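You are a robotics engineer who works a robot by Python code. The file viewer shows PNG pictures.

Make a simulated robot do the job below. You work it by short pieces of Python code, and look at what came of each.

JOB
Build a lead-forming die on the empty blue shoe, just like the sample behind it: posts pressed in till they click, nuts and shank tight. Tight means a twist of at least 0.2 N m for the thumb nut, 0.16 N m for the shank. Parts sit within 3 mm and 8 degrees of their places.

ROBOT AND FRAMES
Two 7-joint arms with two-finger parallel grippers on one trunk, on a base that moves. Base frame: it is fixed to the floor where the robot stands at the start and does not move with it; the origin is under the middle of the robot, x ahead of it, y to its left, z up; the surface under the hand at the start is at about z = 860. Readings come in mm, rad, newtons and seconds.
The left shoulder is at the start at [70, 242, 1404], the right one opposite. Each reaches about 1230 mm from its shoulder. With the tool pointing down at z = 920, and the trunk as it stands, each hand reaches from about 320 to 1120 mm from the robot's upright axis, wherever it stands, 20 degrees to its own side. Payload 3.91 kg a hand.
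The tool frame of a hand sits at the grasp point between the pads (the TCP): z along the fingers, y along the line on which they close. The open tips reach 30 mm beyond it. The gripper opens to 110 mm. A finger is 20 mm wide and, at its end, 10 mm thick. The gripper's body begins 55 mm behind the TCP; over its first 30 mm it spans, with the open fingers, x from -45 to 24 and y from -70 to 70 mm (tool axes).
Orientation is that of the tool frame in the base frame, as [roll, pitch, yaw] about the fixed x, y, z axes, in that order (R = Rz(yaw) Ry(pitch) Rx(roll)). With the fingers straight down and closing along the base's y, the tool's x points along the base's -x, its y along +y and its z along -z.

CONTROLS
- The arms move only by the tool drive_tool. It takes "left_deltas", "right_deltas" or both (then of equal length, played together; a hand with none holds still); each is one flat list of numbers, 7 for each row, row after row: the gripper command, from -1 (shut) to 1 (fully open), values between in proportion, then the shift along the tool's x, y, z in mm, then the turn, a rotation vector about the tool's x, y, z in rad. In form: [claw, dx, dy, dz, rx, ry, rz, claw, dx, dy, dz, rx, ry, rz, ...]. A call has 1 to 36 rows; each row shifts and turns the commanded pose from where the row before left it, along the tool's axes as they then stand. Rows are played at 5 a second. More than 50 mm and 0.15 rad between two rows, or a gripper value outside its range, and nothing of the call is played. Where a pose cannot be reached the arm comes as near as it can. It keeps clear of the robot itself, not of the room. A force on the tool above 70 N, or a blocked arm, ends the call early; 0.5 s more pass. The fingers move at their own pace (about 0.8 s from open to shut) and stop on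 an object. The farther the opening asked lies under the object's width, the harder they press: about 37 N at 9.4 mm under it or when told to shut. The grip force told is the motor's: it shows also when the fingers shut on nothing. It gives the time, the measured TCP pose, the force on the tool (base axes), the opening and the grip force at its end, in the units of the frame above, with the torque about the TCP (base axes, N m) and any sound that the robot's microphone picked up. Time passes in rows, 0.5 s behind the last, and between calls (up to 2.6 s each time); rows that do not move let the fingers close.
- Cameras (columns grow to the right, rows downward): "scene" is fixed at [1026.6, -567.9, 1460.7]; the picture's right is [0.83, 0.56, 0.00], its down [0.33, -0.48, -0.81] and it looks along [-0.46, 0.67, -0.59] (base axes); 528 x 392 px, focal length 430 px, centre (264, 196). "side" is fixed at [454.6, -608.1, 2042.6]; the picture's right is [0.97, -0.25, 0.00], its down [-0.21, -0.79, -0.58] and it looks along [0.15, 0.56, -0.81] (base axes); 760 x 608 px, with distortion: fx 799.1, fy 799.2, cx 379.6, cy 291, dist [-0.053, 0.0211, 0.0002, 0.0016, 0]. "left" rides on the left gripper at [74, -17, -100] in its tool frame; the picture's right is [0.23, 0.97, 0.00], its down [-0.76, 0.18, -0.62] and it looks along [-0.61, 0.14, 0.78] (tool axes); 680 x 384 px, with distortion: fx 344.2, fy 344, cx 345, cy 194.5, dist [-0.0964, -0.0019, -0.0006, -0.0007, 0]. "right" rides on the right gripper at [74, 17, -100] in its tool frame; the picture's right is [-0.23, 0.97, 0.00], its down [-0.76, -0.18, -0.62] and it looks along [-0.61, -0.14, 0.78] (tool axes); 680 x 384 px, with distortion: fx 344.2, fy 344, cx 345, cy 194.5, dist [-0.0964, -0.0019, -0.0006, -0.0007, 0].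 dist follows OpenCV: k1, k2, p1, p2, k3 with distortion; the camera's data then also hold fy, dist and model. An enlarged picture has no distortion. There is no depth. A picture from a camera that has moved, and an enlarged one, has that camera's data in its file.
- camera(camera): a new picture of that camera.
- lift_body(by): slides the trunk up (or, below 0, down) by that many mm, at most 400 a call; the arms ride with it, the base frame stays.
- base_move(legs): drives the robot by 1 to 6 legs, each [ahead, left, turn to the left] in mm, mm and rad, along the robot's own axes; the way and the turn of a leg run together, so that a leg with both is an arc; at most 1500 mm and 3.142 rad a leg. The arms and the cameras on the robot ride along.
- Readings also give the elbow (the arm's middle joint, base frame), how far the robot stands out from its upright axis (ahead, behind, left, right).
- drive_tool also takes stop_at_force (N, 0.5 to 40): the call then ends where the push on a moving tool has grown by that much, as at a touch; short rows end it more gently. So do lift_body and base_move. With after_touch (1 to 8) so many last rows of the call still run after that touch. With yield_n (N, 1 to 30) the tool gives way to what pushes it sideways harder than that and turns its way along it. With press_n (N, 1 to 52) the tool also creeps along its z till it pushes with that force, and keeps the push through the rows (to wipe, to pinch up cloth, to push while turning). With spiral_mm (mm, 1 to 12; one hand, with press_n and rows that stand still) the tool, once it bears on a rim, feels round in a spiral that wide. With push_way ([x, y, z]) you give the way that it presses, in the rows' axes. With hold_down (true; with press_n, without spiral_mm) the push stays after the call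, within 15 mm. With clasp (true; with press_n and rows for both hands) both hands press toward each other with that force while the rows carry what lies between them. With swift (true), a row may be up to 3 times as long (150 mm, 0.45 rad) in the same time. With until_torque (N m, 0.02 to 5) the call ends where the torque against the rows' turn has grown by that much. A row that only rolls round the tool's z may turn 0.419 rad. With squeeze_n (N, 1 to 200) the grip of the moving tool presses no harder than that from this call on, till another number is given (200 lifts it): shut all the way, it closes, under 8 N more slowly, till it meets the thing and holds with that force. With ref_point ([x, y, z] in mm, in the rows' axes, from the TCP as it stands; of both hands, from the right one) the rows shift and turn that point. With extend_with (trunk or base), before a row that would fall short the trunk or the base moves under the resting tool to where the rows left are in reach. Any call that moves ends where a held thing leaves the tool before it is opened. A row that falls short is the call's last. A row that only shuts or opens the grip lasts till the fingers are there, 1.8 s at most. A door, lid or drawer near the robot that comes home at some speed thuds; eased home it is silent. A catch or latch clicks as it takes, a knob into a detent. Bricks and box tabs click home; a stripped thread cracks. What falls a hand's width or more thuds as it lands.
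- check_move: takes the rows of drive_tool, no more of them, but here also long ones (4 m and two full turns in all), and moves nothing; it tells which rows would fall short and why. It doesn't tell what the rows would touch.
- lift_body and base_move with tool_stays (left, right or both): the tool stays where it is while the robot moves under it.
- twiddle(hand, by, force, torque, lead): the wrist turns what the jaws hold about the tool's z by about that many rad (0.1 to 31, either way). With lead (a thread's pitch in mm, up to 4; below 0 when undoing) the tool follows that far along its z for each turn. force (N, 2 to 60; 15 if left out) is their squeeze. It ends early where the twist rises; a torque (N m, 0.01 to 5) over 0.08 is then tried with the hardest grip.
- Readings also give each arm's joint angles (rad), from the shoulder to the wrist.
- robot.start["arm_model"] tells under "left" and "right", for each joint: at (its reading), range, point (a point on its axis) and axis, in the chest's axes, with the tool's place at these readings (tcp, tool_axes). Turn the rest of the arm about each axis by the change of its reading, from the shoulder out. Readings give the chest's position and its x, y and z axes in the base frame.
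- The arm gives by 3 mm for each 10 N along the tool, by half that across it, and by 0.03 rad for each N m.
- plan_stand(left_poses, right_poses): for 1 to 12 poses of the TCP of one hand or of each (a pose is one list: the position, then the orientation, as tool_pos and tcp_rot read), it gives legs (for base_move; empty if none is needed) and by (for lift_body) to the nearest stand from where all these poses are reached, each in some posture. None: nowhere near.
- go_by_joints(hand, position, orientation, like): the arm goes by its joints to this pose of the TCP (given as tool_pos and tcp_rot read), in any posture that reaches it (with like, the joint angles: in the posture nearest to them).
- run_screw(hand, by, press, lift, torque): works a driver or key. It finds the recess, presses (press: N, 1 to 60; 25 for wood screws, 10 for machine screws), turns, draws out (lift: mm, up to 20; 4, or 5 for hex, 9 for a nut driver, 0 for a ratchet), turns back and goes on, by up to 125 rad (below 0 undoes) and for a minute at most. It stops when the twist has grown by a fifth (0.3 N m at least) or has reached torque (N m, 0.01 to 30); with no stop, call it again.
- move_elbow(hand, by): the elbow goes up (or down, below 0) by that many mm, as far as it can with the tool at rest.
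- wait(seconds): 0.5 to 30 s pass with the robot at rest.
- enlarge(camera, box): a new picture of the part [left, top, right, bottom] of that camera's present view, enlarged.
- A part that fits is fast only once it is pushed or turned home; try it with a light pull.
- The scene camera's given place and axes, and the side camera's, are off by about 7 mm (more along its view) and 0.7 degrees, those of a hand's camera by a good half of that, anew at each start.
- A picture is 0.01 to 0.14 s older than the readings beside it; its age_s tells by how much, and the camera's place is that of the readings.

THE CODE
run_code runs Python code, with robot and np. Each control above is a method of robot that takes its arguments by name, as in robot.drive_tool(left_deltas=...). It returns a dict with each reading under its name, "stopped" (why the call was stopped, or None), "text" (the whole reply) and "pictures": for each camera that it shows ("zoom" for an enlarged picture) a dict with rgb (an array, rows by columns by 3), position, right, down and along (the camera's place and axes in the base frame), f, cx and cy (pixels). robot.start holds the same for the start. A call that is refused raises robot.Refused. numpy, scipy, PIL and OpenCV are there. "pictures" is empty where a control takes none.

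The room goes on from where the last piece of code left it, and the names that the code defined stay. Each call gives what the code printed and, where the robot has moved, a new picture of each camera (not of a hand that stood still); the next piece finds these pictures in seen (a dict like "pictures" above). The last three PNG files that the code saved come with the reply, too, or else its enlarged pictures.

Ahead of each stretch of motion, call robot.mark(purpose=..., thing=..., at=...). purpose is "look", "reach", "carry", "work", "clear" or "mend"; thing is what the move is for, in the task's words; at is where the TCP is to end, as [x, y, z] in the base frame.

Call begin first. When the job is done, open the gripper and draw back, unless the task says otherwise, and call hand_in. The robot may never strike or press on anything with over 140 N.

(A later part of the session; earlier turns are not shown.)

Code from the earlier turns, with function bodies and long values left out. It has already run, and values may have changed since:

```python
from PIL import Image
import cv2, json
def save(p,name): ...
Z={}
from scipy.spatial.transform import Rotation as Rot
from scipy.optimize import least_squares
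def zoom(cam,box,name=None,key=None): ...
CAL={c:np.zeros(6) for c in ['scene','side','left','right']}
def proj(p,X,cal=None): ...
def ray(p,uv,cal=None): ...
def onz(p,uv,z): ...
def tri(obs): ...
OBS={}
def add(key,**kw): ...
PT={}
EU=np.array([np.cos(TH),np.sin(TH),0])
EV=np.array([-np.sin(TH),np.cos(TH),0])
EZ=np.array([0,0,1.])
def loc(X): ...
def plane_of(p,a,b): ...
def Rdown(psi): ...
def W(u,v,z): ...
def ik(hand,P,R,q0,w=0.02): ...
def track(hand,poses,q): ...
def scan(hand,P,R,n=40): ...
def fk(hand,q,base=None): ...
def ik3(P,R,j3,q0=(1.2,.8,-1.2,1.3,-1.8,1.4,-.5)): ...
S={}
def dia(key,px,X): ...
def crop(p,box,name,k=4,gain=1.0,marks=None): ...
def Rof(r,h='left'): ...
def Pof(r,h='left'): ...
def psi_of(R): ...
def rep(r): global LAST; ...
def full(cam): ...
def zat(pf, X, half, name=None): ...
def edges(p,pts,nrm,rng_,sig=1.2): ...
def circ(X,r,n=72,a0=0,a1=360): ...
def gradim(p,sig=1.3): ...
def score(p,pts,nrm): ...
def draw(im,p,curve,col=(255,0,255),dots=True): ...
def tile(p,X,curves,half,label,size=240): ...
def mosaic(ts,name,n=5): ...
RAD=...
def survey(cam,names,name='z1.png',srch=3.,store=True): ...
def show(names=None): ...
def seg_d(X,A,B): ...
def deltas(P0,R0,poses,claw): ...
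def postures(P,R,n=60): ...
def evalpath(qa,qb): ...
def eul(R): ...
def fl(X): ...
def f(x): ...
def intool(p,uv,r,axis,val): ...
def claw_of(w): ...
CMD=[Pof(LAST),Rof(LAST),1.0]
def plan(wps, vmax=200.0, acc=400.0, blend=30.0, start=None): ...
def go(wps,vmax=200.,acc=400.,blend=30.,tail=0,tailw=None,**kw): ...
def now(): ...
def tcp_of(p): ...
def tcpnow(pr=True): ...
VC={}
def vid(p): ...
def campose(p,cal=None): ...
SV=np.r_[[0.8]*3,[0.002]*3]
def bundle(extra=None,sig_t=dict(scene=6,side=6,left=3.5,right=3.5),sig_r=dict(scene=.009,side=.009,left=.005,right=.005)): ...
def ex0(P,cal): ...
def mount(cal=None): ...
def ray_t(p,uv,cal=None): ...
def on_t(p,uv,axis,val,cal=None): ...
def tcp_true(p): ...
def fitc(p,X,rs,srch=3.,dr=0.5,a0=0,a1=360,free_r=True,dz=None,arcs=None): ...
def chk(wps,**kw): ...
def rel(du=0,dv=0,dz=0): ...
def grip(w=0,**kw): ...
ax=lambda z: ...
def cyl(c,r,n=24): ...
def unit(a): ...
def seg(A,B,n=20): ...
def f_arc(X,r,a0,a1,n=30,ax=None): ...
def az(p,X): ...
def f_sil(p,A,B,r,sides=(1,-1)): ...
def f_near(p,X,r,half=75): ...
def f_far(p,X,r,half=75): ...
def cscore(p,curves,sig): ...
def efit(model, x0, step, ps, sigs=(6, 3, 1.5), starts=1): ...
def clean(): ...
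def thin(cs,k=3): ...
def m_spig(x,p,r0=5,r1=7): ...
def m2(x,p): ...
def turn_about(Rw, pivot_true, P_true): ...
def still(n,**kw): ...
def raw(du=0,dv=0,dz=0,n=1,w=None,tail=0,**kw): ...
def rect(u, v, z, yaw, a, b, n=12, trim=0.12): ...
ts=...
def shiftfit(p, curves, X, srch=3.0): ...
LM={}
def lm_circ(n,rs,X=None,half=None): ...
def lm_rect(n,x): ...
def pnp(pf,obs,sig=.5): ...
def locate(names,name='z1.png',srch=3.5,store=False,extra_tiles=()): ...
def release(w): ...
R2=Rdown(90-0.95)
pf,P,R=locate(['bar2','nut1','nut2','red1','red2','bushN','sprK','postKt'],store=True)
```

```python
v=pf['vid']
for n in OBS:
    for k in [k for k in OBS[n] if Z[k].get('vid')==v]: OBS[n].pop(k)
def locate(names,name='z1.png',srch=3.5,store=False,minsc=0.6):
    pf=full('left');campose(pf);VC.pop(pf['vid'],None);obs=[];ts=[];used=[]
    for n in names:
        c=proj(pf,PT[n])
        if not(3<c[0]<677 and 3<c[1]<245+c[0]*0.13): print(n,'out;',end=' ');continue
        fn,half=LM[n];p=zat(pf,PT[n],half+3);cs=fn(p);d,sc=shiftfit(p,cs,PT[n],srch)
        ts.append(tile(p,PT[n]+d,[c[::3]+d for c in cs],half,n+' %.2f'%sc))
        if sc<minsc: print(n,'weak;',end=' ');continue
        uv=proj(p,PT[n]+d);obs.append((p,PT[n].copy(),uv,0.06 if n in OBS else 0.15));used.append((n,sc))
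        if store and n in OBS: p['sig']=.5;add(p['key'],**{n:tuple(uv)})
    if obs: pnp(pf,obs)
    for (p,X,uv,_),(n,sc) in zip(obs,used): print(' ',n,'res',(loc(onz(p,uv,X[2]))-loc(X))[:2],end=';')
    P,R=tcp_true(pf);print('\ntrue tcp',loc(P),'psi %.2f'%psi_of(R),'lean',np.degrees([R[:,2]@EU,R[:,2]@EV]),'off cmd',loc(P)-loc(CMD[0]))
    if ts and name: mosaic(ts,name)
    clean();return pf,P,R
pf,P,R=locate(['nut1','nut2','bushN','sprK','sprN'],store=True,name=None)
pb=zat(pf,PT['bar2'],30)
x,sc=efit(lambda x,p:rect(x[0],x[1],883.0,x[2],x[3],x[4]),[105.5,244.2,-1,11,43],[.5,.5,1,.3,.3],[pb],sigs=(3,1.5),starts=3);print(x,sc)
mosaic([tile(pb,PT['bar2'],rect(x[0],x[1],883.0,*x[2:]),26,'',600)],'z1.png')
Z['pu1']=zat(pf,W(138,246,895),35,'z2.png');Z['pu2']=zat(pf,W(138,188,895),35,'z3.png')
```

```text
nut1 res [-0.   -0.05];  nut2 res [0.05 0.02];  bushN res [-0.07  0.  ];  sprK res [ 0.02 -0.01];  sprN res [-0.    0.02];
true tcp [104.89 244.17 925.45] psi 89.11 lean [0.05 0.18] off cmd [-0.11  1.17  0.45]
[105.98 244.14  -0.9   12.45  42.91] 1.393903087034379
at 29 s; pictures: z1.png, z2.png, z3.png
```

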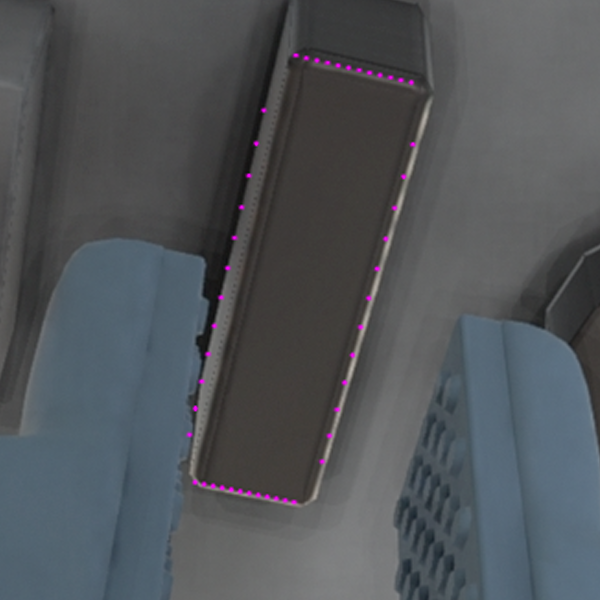

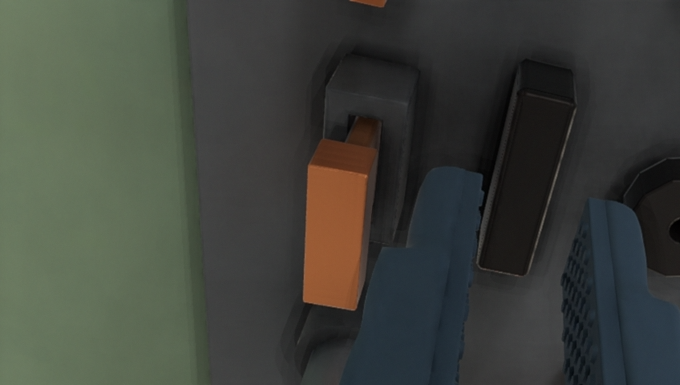

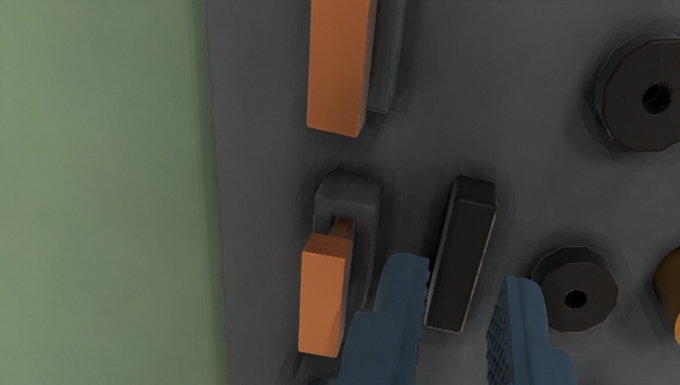

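```python
YC=0.35
r=go([dict(P=rel(0.7,0.1,-23.4))],vmax=70);r=grip(0)
pf,P,R=locate(['nut2','bushN','sprK','sprN'],name=None)
pb=zat(pf,PT['bar2'],30,'z2.png')
held=R.T@(W(105.3,244.3,883.2)-P);print('in tool',held);held[1]=YC
assert 10<r['left_width']<13.5
robot.mark(purpose='carry',thing='first black bar',at=fl(W(31.6,3.3,912)))
RS=Rdown(90.22)
tgt=W(31.57,3.3,881.4+18+7)-RS@held+W(-0.5,-1.2,-0.5)-W(0,0,0)
r=go([dict(P=rel(0,0,62),v=120,b=30),dict(P=tgt+W(14,30,35)-W(0,0,0),R=RS,b=30),dict(P=tgt,v=90)],vmax=200)
lm_circ('pinN',[3.0],W(-0.5,43.3,890.4));lm_circ('pinK',[3.0],W(-0.25,-36.65,890.4));lm_circ('postNt',[7.0],W(-0.6,75.4,959.4))
pf,P,R=locate(['slotA','pocket','pinN','pinK'])
```

```text
t 29.9 stop None | tcp [105.39 242.27 902.2 ] psi 89.16 lean [-0.03  0.23] | F [-0.92 -0.07 -0.9 ] M [0.02, -0.03, -0.04] w 18.6 g 0.0
   q [1.412, 0.122, 1.979, 1.267, -1.522, -1.148, 0.257] elbow [ -67. -186. 1308.] chest [88.5, -434.5, 1402.9]
   >> ["left joints allow a turn about the tool's z of: [3.316, -2.618]"]
   rows 3 miss [-0.31 -0.83  0.6 ] rot [0.22 0.06 0.11]
t 30.4 stop None | tcp [104.87 242.15 901.9 ] psi 89.16 lean [-0.15  0.12] | F [-0.54  0.48  0.4 ] M [-0.01, 0.02, 0.0] w 11.5 g 36.8
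   q [1.412, 0.122, 1.979, 1.267, -1.522, -1.15, 0.257] elbow [ -67. -186. 1308.] chest [88.4, -434.6, 1402.9]
   >> ["left joints allow a turn about the tool's z of: [3.316, -2.618]"]
sprN out;   nut2 res [ 0.03 -0.01];  bushN res [-0.05  0.01];  sprK res [0.02 0.  ];
true tcp [105.27 244.06 902.67] psi 89.08 lean [-0.12  0.11] off cmd [-0.43  0.96  1.07]
in tool [-0.2  -0.06 19.48]
t 34.0 stop None | tcp [ 30.55   1.72 926.4 ] psi 90.20 lean [-0.21 -0.12] | F [ 0.23 -0.54 -0.6 ] M [0.0, -0.02, -0.02] w 11.4 g 36.8
   q [1.524, -0.318, 2.059, 1.784, -1.396, -1.094, 0.187] elbow [ -97. -423. 1357.] chest [88.6, -438.5, 1400.3]
   >> ["left joints allow a turn about the tool's z of: [3.316, -2.793]"]
   rows 13 miss [-0.87 -0.18  1.02] rot [-0.14  0.19 -0.02]
pinN weak;   slotA res [0.04 0.01];  pocket res [-0.06 -0.01];  pinK res [-0.  0.];
true tcp [ 31.44   2.49 926.36] psi 90.14 lean [-0.18 -0.15] off cmd [0.02 0.59 0.99]
at 34 s; pictures: scene, left, side, z2.png, z1.png
```

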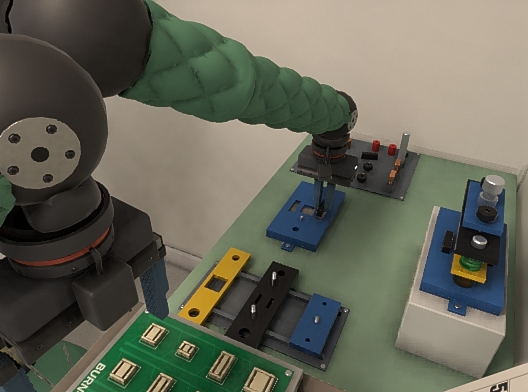

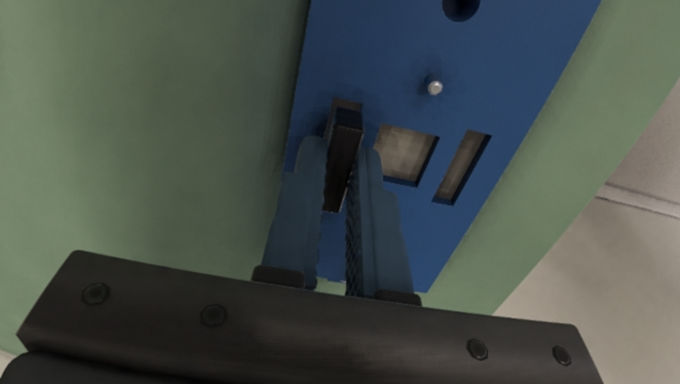

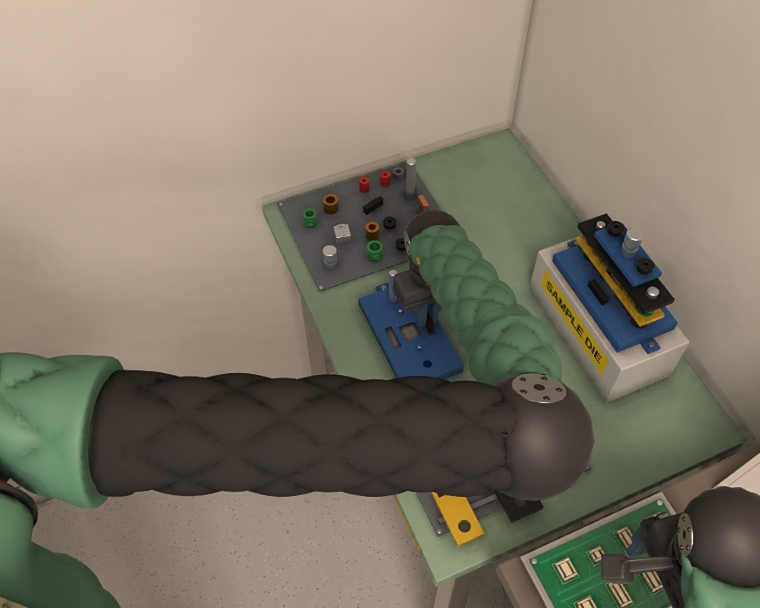

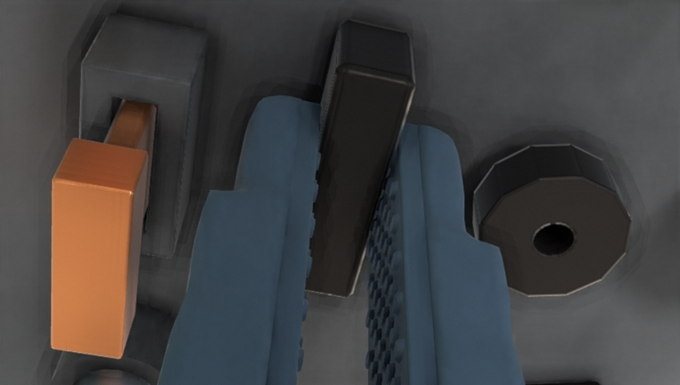

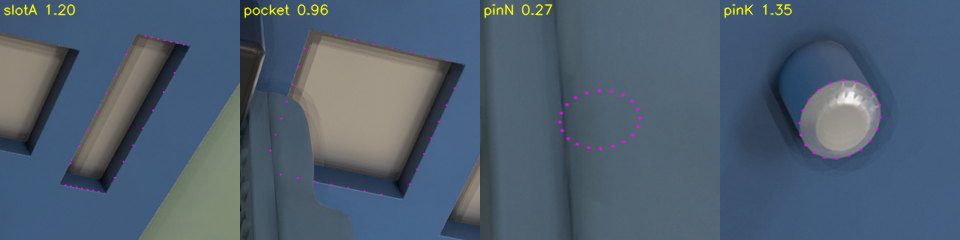

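```python
def box_curves(c,yaw,a,b,h):
    l=loc(c);return rect(l[0],l[1],l[2],yaw,a,b,10,0)+rect(l[0],l[1],l[2]-h,yaw,a,b,10,0)
def views(X,curves,half,cams=('left','scene','side'),name='z1.png',size=480,pf=None):
    ts=[];ps=[]
    for c in cams:
        f=pf if (c=='left' and pf is not None) else full(c);p=zat(f,X,half*1.15);ps.append(p);ts.append(tile(p,X,curves(p) if callable(curves) else curves,half,c,size))
    mosaic(ts,name);return ps
Xb=P+R@held;print('bar',loc(Xb),'slot',S['slotB'])
ps=views(W(31.5,-2,892),box_curves(Xb,psi_of(R)-90,12,44,17.8)+rect(*S['slotB'],10,0),30,cams=('left','scene'),size=700,pf=pf)
```

```text
bar [ 31.03   2.64 906.89] slot [ 31.57   3.37 881.4    0.22  13.15  45.11]
at 34 s; pictures: z1.png
```

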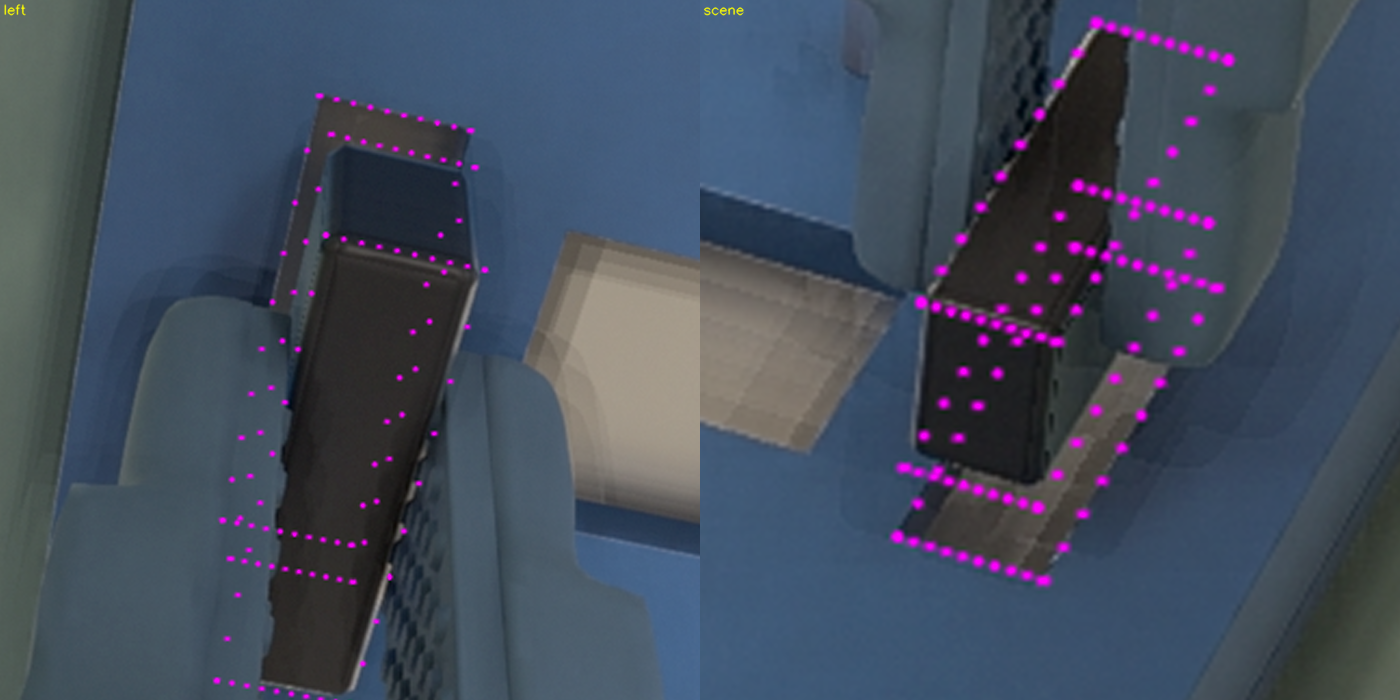

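```python
YC=0.05
def setdown(du,dv,drop,force=4.,free=4.,R=None,v=22):
    z0=CMD[0][2];c0=CMD[0].copy()
    r=go([dict(P=rel(du,dv,-free),R=CMD[1] if R is None else R,b=2),dict(P=rel(du,dv,-drop),v=v)],vmax=25,stop_at_force=force)
    return r
r=setdown(0.15,0.65,15.5)
pf,P,R=locate(['slotA','pocket','pinK'],name=None)
Xb=P+R@held;print('bar',loc(Xb))
ps=views(W(31.5,-2,888),rect(*S['slotB'],10,0),30,cams=('left','scene'),size=600,pf=pf)
```

```text
t 35.6 stop stopped in row 4 (left hand): the force on the tool changed by as much as was asked; the commanded pose now lies on the row's line, as far along as the tool got | tcp [ 29.88   2.72 911.2 ] psi 90.20 lean [-0.09 -0.  ] | F [0.11 0.79 0.4 ] M [0.01, -0.02, 0.02] w 11.4 g 37.0
   q [1.504, -0.311, 2.065, 1.768, -1.381, -1.084, 0.187] elbow [ -98. -416. 1348.] chest [88.6, -438.5, 1400.3]
   >> ["left joints allow a turn about the tool's z of: [3.316, -2.793]", "stopped in row 4 (left hand): the force on the tool changed by as much as was asked; the commanded pose now lies on the row's line, as far along as the tool got"]
   rows 4 miss [-1.69  0.17  1.32] rot [-0.01  0.09 -0.02]
  slotA res [-0.02  0.02];  pocket res [-0.05  0.05];  pinK res [ 0.01 -0.01];
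true tcp [ 31.54   3.83 912.36] psi 90.14 lean [-0.07 -0.05] off cmd [1.66 1.1  1.16]
bar [ 31.17   4.01 892.88]
at 36 s; pictures: scene, left, side, z1.png
```

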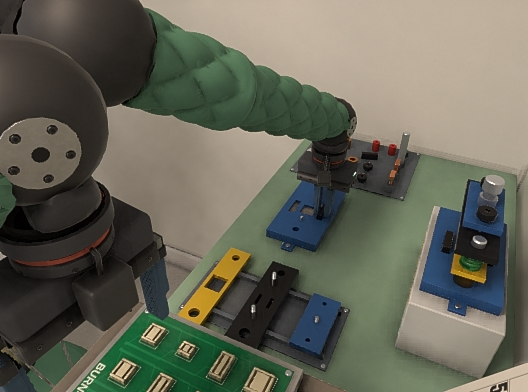

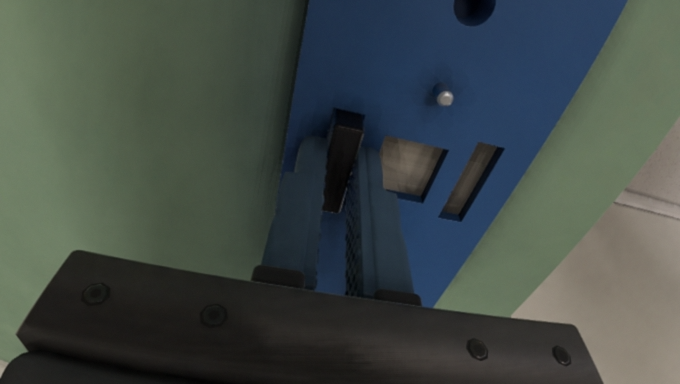

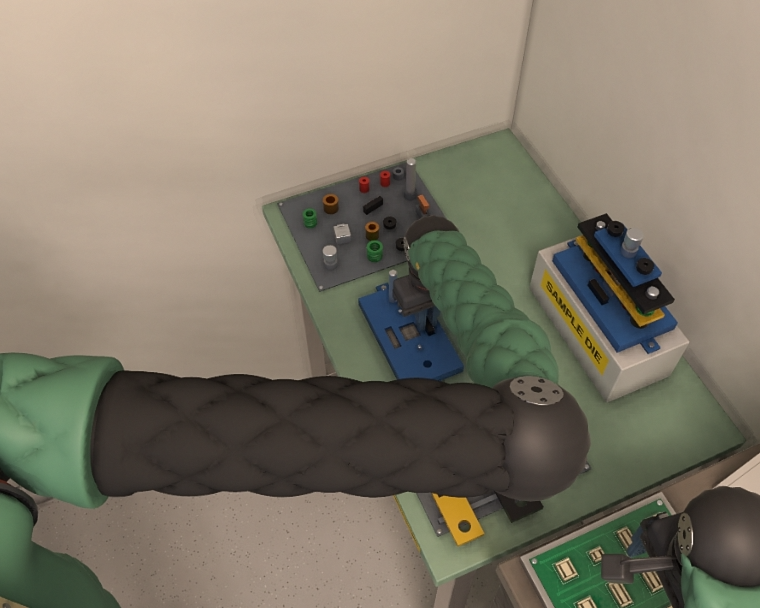

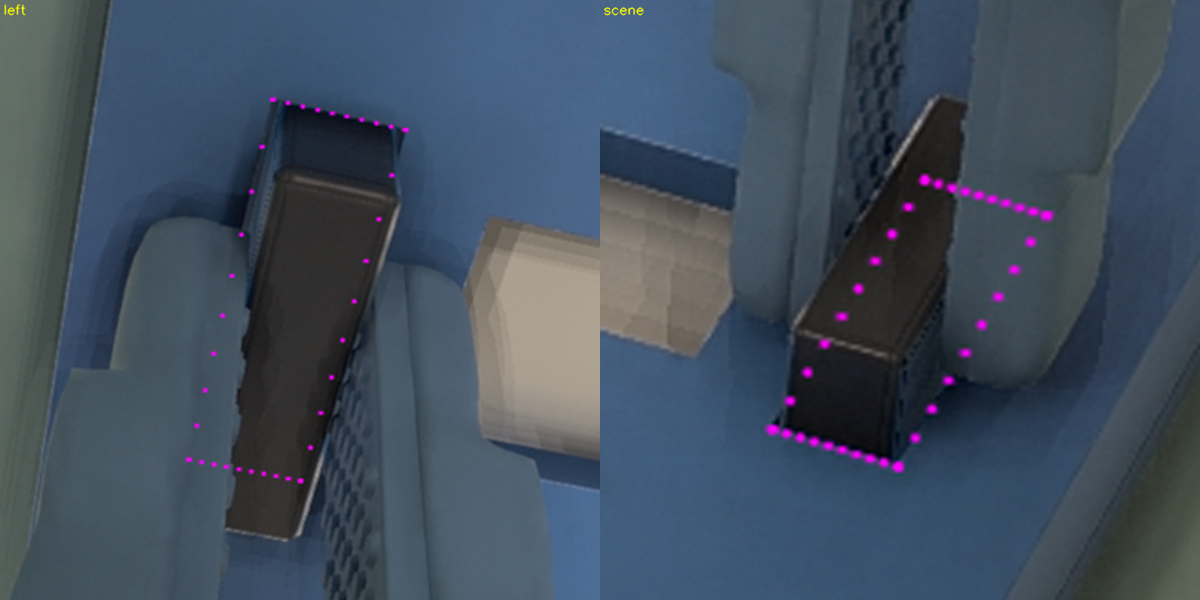

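```python
CMD[0]=W(31.57,2.55,911.4);CMD[1]=RS
def go(wps,vmax=200.,acc=400.,blend=30.,tail=0,tailw=None,check=True,**kw):
    poses,cl=plan(wps,vmax,acc,blend);cl=list(cl)
    for i in range(tail): poses.append(poses[-1]);cl.append(cl[-1] if tailw is None else claw_of(tailw))
    assert len(poses)<=36,len(poses)
    d=deltas(CMD[0],CMD[1],poses,cl)
    if check and np.linalg.norm(poses[-1][0]-CMD[0])>60:
        t=robot.check_move(left_deltas=d)['text'];assert t.startswith('every row is in reach'),t
    r=robot.drive_tool(left_deltas=d,**kw);rep(r);P,R=poses[-1];c=cl[-1]
    if r['stopped']:
        import re
        m=re.search(r'row (\d+)',r['stopped']);i=int(m.group(1))-1 if m else len(poses)-1
        Pm=Pof(r)-OFF;best=None
        for j in range(max(0,i-2),min(i+1,len(poses))):
            A=CMD[0] if j==0 else poses[j-1][0];B=poses[j][0];t=np.clip((Pm-A)@(B-A)/((B-A)@(B-A)+1e-9),0,1);X=A+t*(B-A)
            if best is None or np.linalg.norm(X-Pm)<best[0]: best=(np.linalg.norm(X-Pm),X,poses[j][1],cl[j])
        _,P,R,c=best
    print('   rows',len(poses),'miss',loc(Pof(r))-loc(P))
    CMD[:]=[P,R,float(c)];return r
OFF=np.zeros(3)
def D(du=0,dv=0,dz=0): return du*EU+dv*EV+dz*EZ
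def rep(r):
    global LAST
    LAST=r;R=Rof(r)
    print('t',r['clock'],'| tcp',loc(Pof(r)),'psi %.2f'%psi_of(R),'| F',np.array([np.array(r['left_ft_force'])@e for e in (EU,EV,EZ)]),'M',r['left_moment'],'w',r['left_width'],'g',r['left_grip_force'])
    print('   q',r['left_joint angles'],'elbow',loc(r['left_elbow']).round())
    keys=('clock','left_','right_','trunk travel','robot x','stands out','chest ','left joints allow')
    ex=[l for l in r['text'].split('\n') if not l.startswith(keys)]
    if ex: print('   >>',ex)
    return r
BIAS=D(0,1.0,0.7)
robot.mark(purpose='clear',thing='first black bar',at=fl(rel(0,0,60)))
r=release(20)
robot.mark(purpose='reach',thing='second black bar',at=fl(W(58.1,303,902.5)))
Rb=Rdown(16.7);G=W(58.1,303,902.5)-BIAS
r=go([dict(P=rel(4,6,88),b=40,v=160),dict(P=G+D(0,-8,85),R=Rb,w=24,b=45),dict(P=G+D(0,0,25),b=10),dict(P=G,v=70)],vmax=225)
pf,P,R=locate(['red1','red2','nut1','postKt','bushK'])
pb=zat(pf,PT['bar1'],30,'z2.png');print(R.T@(W(58.1,303,883)-P))
```

```text
t 36.5 | tcp [ 30.14   3.09 910.9 ] psi 90.20 | F [-1.27 -0.42  0.6 ] M [-0.03, -0.02, -0.03] w 19.8 g 0.0
   q [1.503, -0.311, 2.063, 1.766, -1.382, -1.084, 0.188] elbow [-100. -416. 1349.]
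t 41.7 | tcp [ 58.32 304.02 903.2 ] psi 16.86 | F [-0.25  0.34  0.8 ] M [0.02, -0.01, 0.0] w 24.3 g 0.1
   q [1.388, 0.197, 1.957, 1.279, -1.484, -1.189, -1.1] elbow [ -71. -144. 1289.]
   rows 21 miss [0.22 2.02 1.4 ]
red2 weak; postKt out;   red1 res [-0.01  0.02];  nut1 res [-0.01 -0.01];  bushK res [ 0.02 -0.01];
true tcp [ 58.39 303.11 903.27] psi 16.87 lean [-0.31 -0.25] off cmd [0.29 1.11 1.47]
[ 0.17  0.03 20.27]
at 42 s; pictures: scene, left, side, z1.png, z2.png
```

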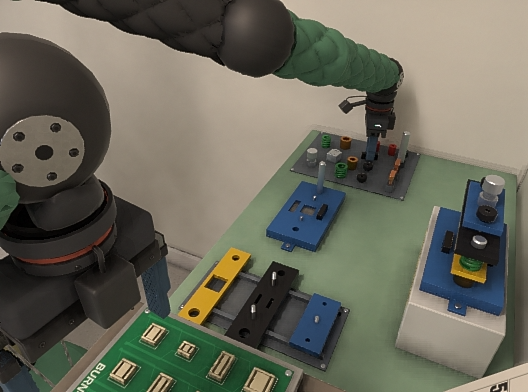

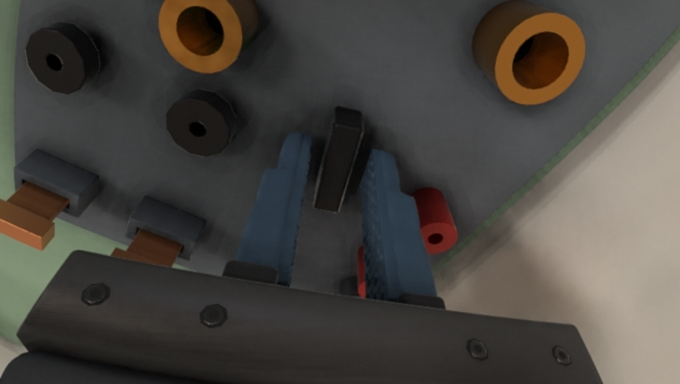

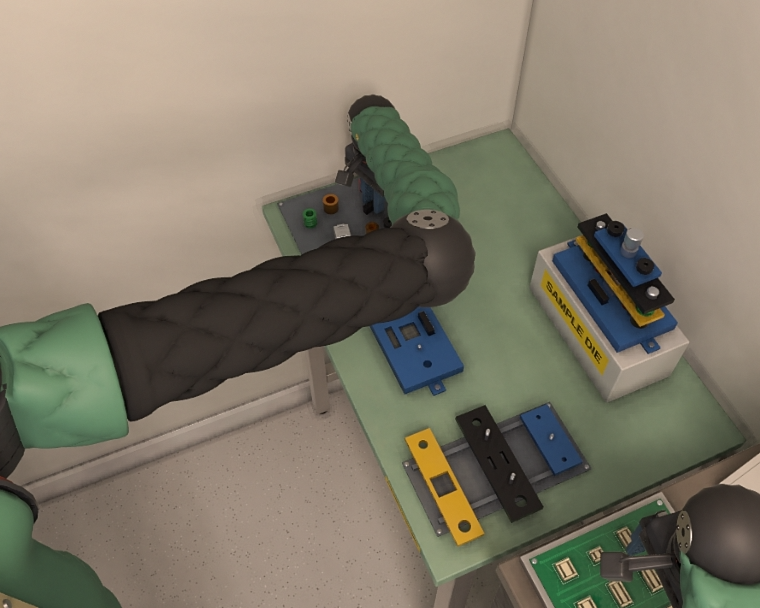

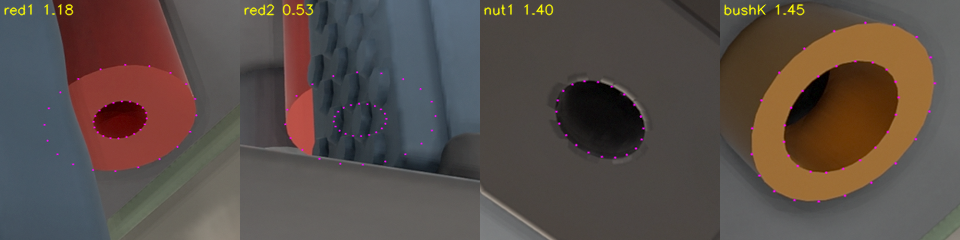

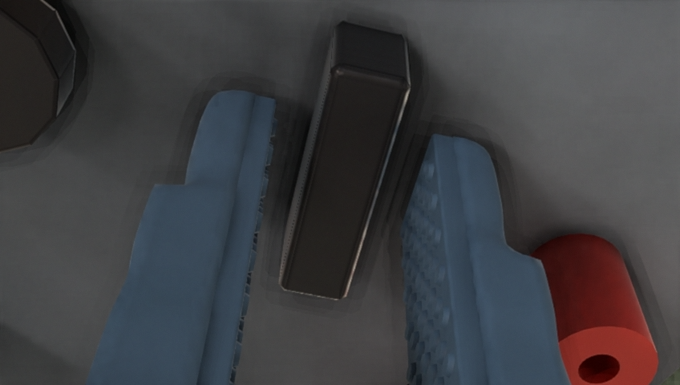

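```python
r=grip(0);assert 10<r['left_width']<13.5
pf,P,R=locate(['red1','nut1','bushK','nut2'],name=None)
held=R.T@(W(58.1,303,883.2)-P);print('in tool',held);held[1]=YC
robot.mark(purpose='carry',thing='second black bar',at=fl(W(-32.4,3.2,913)))
tgt=W(-32.4,3.2,881.4+17+7)-RS@held-BIAS
r=go([dict(P=rel(-3,-8,112),v=170,b=50),dict(P=tgt+D(0,6,92),R=RS,b=40),dict(P=tgt+D(0,0,20),b=8),dict(P=tgt,v=80)],vmax=225)
pf,P,R=locate(['pocket','pinK','holeK'],name=None)
Xb=P+R@held;print('bar',loc(Xb),'slot',S['slotA'])
ps=views(W(-32.4,-2,892),box_curves(Xb-0.5*EZ,psi_of(R)-90,12,44,16)+rect(*S['slotA'],10,0),30,cams=('left','scene'),size=700,pf=pf)
```

```text
t 42.3 | tcp [ 57.87 301.56 903.2 ] psi 16.86 | F [-0.27 -0.47  0.2 ] M [-0.03, 0.01, 0.0] w 11.2 g 36.8
   q [1.389, 0.194, 1.958, 1.286, -1.477, -1.183, -1.107] elbow [ -72. -147. 1289.]
  red1 res [0.01 0.04];  nut1 res [-0.03  0.  ];  bushK res [ 0.02 -0.02];  nut2 res [-0.   -0.01];
true tcp [ 57.98 301.98 903.13] psi 16.84 lean [ 0.08 -0.06] off cmd [-0.12 -0.02  1.33]
in tool [-0.39  0.97 19.93]
t 43.9 | tcp [  52.87  284.9  1002.4 ] psi 20.01 | F [ 0.28  0.57 -0.1 ] M [-0.01, 0.01, 0.01] w 0.0 g 26.8
   q [1.499, 0.129, 1.881, 1.435, -1.529, -1.264, -1.096] elbow [ -59. -185. 1352.]
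   >> ['stopped in row 6 (left hand): the held thing left the tool; the commanded pose is now the measured one']
   rows 21 miss [ 0.32 -0.58 -0.7 ]
pocket weak; pinK out; holeK out; 
true tcp [  52.97  285.5  1001.64] psi 20.07 lean [-0.03 -0.17] off cmd [ 0.42  0.02 -1.45]
bar [ 53.31 285.62 981.71] slot [-32.4    3.19 881.4    0.26  13.13  45.06]
at 44 s; pictures: scene, left, side, z1.png
```

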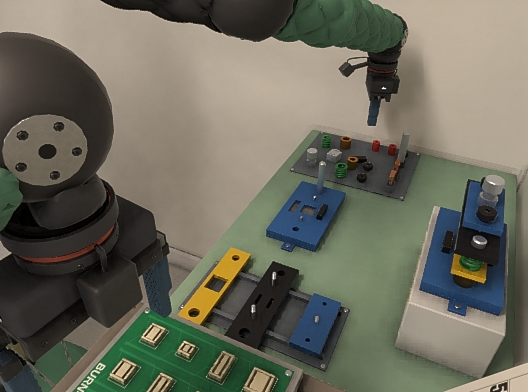

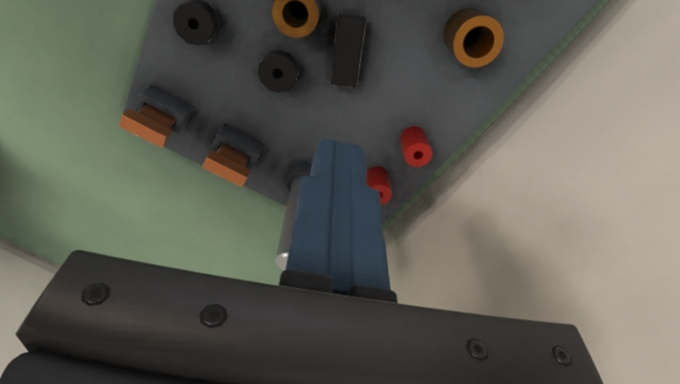

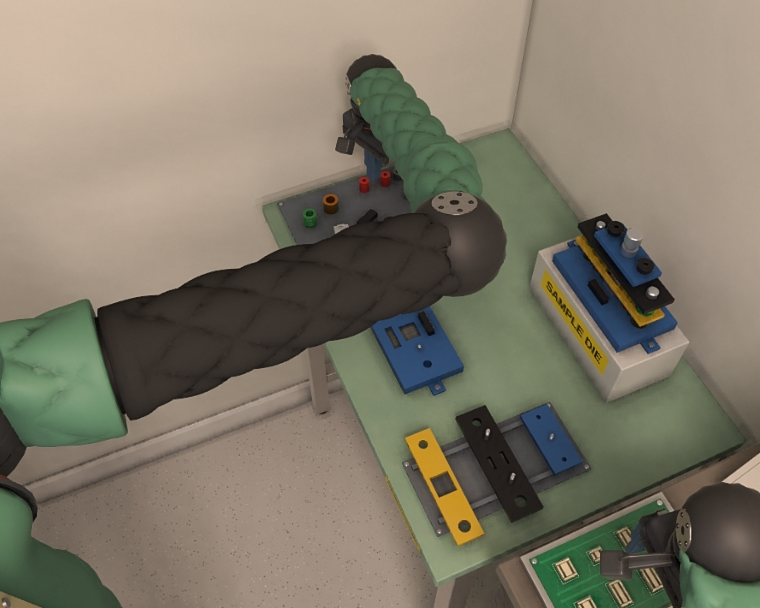

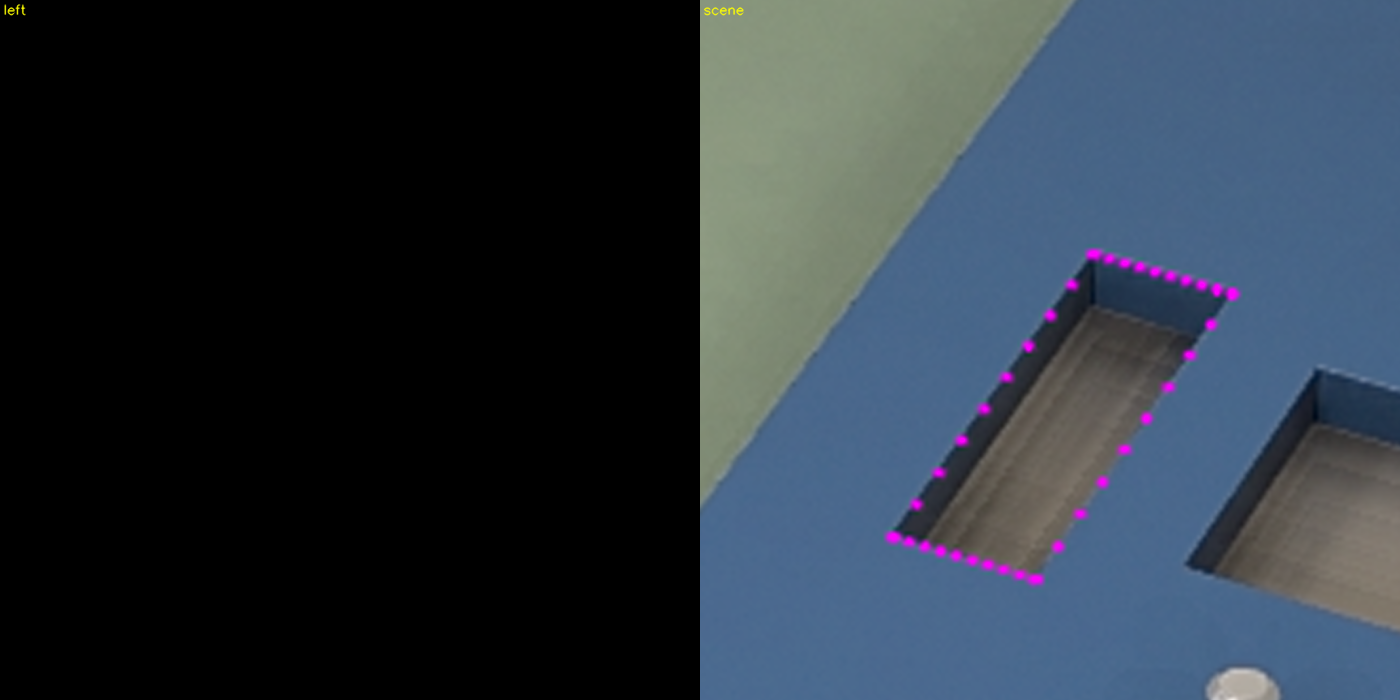

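```python
CMD[:]=[Pof(LAST),Rof(LAST),-1.0]
pf,P,R=locate(['red1','nut1','nut2','bushK','bushN'],name='z1.png')
X0=onz(pf,(348,52),878);print(loc(X0))
ps=views(X0,[],35,name='z2.png',size=480,pf=pf)
```

```text
red1 res [-0.01  0.03];  nut1 res [ 0. -0.];  nut2 res [-0.01  0.02];  bushK res [ 0.02 -0.02];  bushN res [-0.01 -0.02];
true tcp [  52.5   284.55 1003.44] psi 20.00 lean [-0.03 -0.26] off cmd [-0.37 -0.35  1.04]
[ 33.28 277.18 878.  ]
at 44 s; pictures: z1.png, z2.png
```

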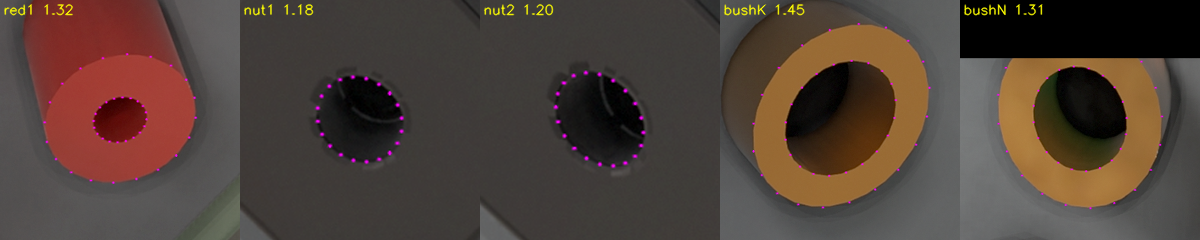

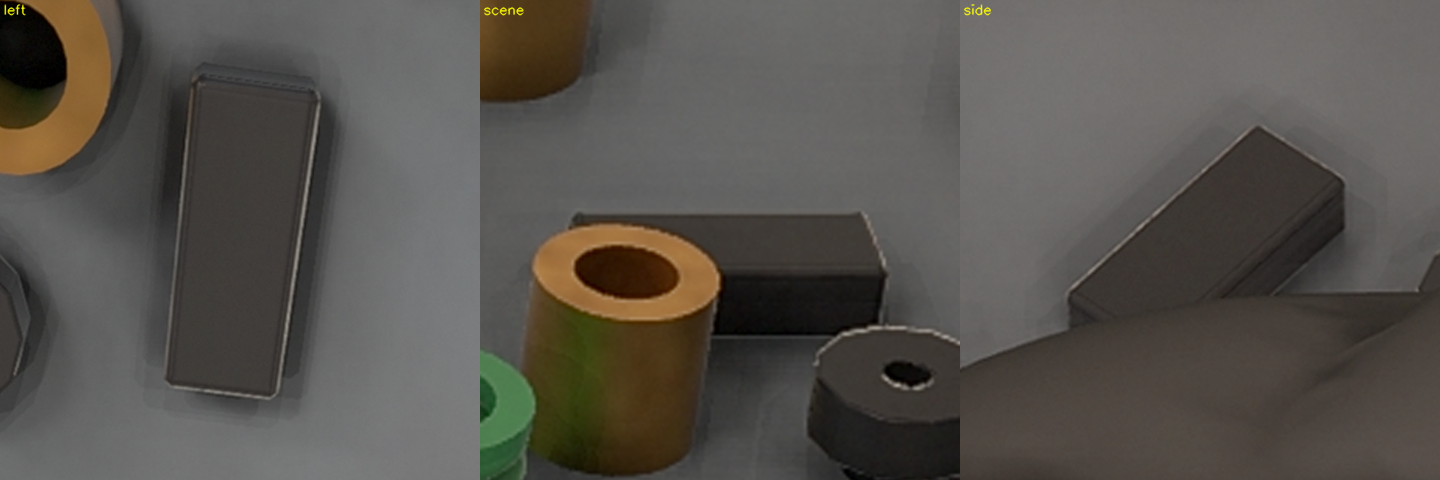

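```python
x,sc=efit(lambda x,p:rect(*x),[33.5,277.5,877.6,25,43,16],[1,1,1,3,.5,.5],[ps[0],ps[2]],starts=5);print(x,sc);S['bar1L']=x
def enh(im,lo=None,hi=None):
    g=np.asarray(im).astype(float).mean(2);return np.repeat((np.clip((g-lo)/(hi-lo),0,1)*255).astype(np.uint8)[...,None],3,2)
acc=[];
for i in range(8):
    pz=zat(pf,W(*x[:3]),20);acc.append(np.asarray(pz['rgb']).astype(float))
print(np.std(acc,0).mean())
A=np.mean(acc,0)
A2=np.asarray(pb['rgb'])
Image.fromarray(np.vstack([cv2.resize(enh(A,20,110)[:,200:480],None,fx=2.5,fy=2.5,interpolation=cv2.INTER_CUBIC)])).save('z1.png')
Image.fromarray(cv2.resize(enh(A2,15,100)[:320,250:450],None,fx=3,fy=3,interpolation=cv2.INTER_CUBIC)).save('z2.png')
fs=full('scene');q1=zat(fs,W(*x[:3]),25);q2=zat(fs,W(31.5,3,888),25)
mosaic([enh(tile(q1,W(*x[:3]),[],26,'',600),20,150),enh(tile(q2,W(31.5,3,888),[],26,'',600),20,150)],'z3.png')
```

```text
[ 33.65 276.94 877.4   27.35  44.96  17.21] 1.0034899125838226
2.3224492591009156
at 44 s; pictures: z1.png, z2.png, z3.png
```

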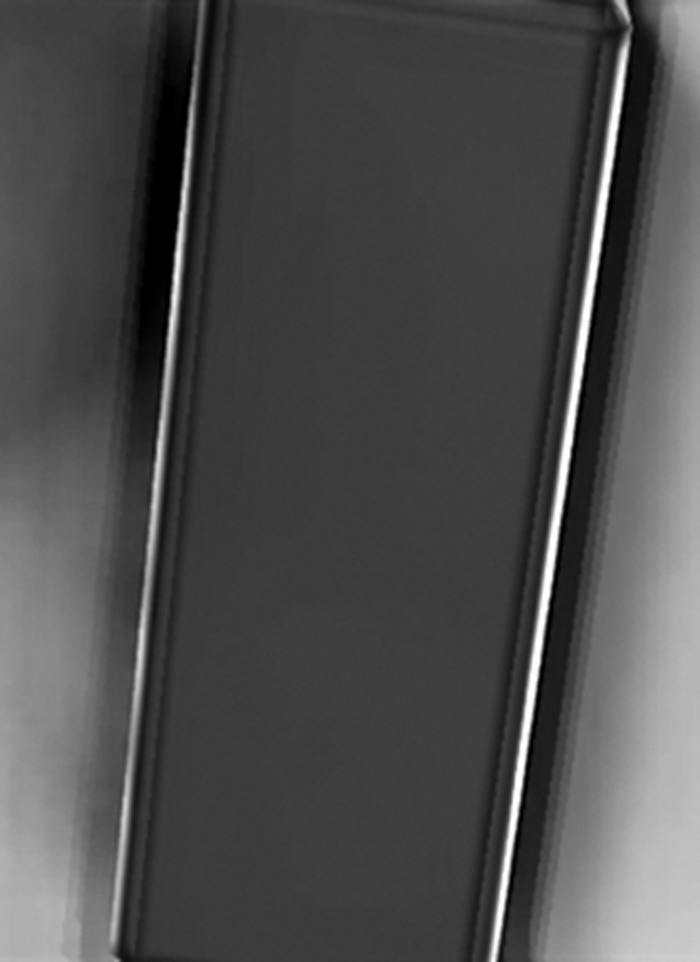

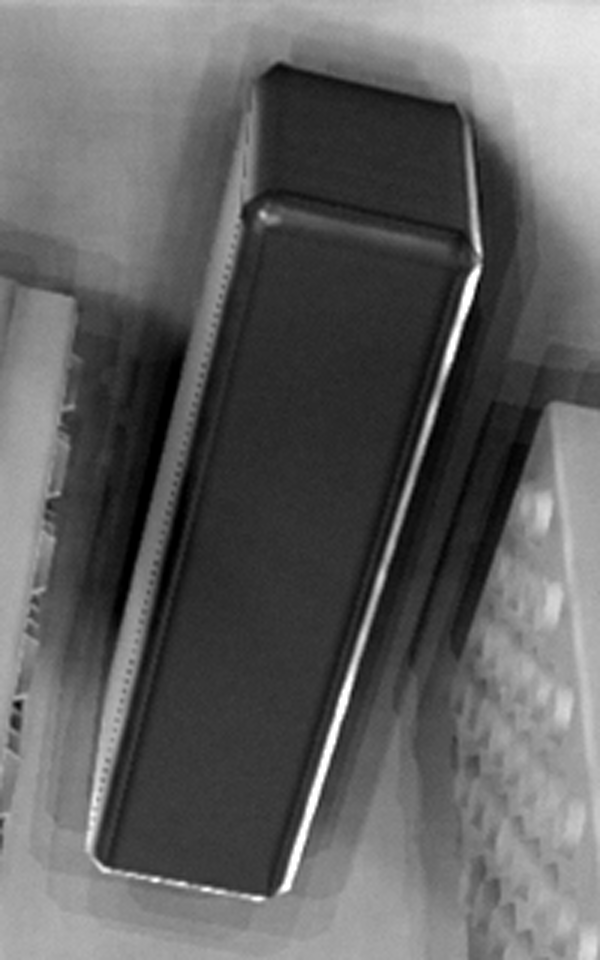

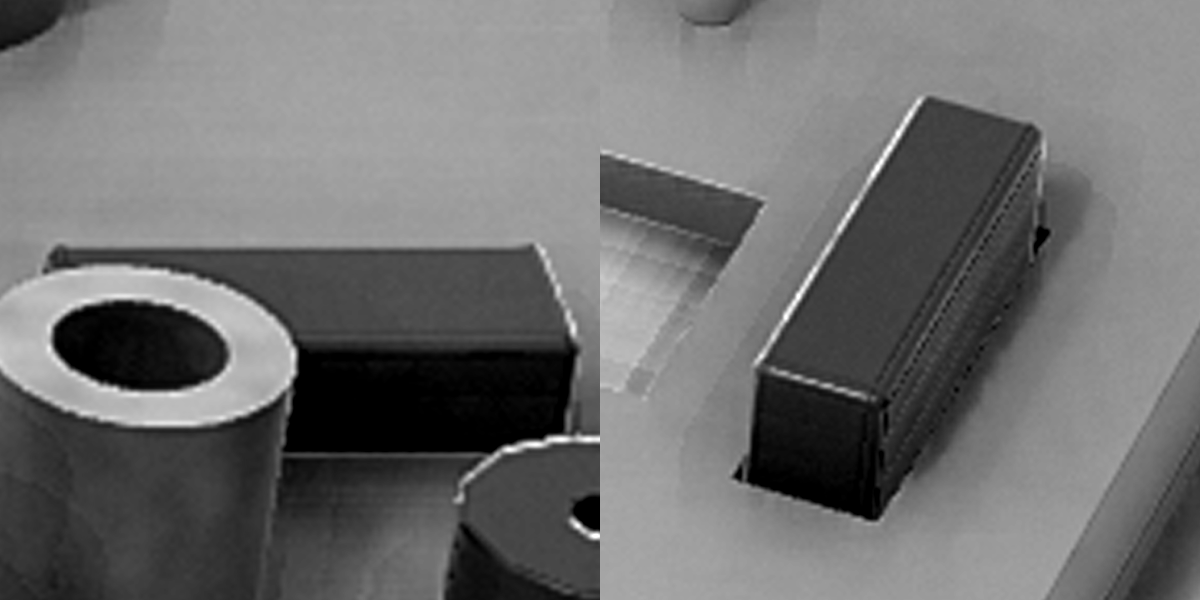

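```python
Z['hC']=zoom('left',[283,120,396,184],'z1.png')
obsf=[('fL',(298,123),1,-1,110.2),('fL',(300,360),-1,-1,110.2),('fR',(261,90),1,1,110.2),('fR',(157,275),-1,1,110.2),('gL',(412,111),1,-1,36.1),('gR',(304,73),1,1,36.1),('gR',(226,280),-1,1,36.1)]
def proj_t(p,X):
    C,R=mount();q=(X-C)@R;return np.array([p['cx']+p['f']*q[0]/q[2],p['cy']+p['f']*q[1]/q[2]])
def f(x): return np.concatenate([proj_t(Z[k],np.array([x[0]+sx*x[1],x[2]+sy*(w/2+x[3]),x[4]]))-uv for k,uv,sx,sy,w in obsf])
s_=least_squares(f,[0,10,0,0,28]);print('x centre, half width, y centre, pad recess, z tip',s_.x,s_.fun)
Rt=lambda psi,b: Rdown(psi)@Rot.from_rotvec([0,np.radians(b),0]).as_matrix()
print(Rt(180,75)[:,2]@EU,Rt(180,75)[:,0])
for b in (65,75):
    t=robot.check_move(left_deltas=deltas(CMD[0],CMD[1],[(W(37,270,900),Rdown(117)),(W(20,230,1000),Rdown(130)),(W(-50,30,1020),Rt(180,b/2)),(W(-55,3,950),Rt(180,b)),(W(-55,3,900),Rt(180,b))],0))['text'];print(b,t)
```

```text
x centre, half width, y centre, pad recess, z tip [-0.29  9.73  0.37  0.94 29.18] [-0.23  0.02  0.16 -4.83 -0.68 -0.54 -0.95  2.64  0.87  0.59 -0.09 -0.38  0.79  2.75]
0.9659258262890683 [0.26 0.04 0.97]
65 every row is in reach
75 every row is in reach
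at 44 s; pictures: scene, side, z1.png
```

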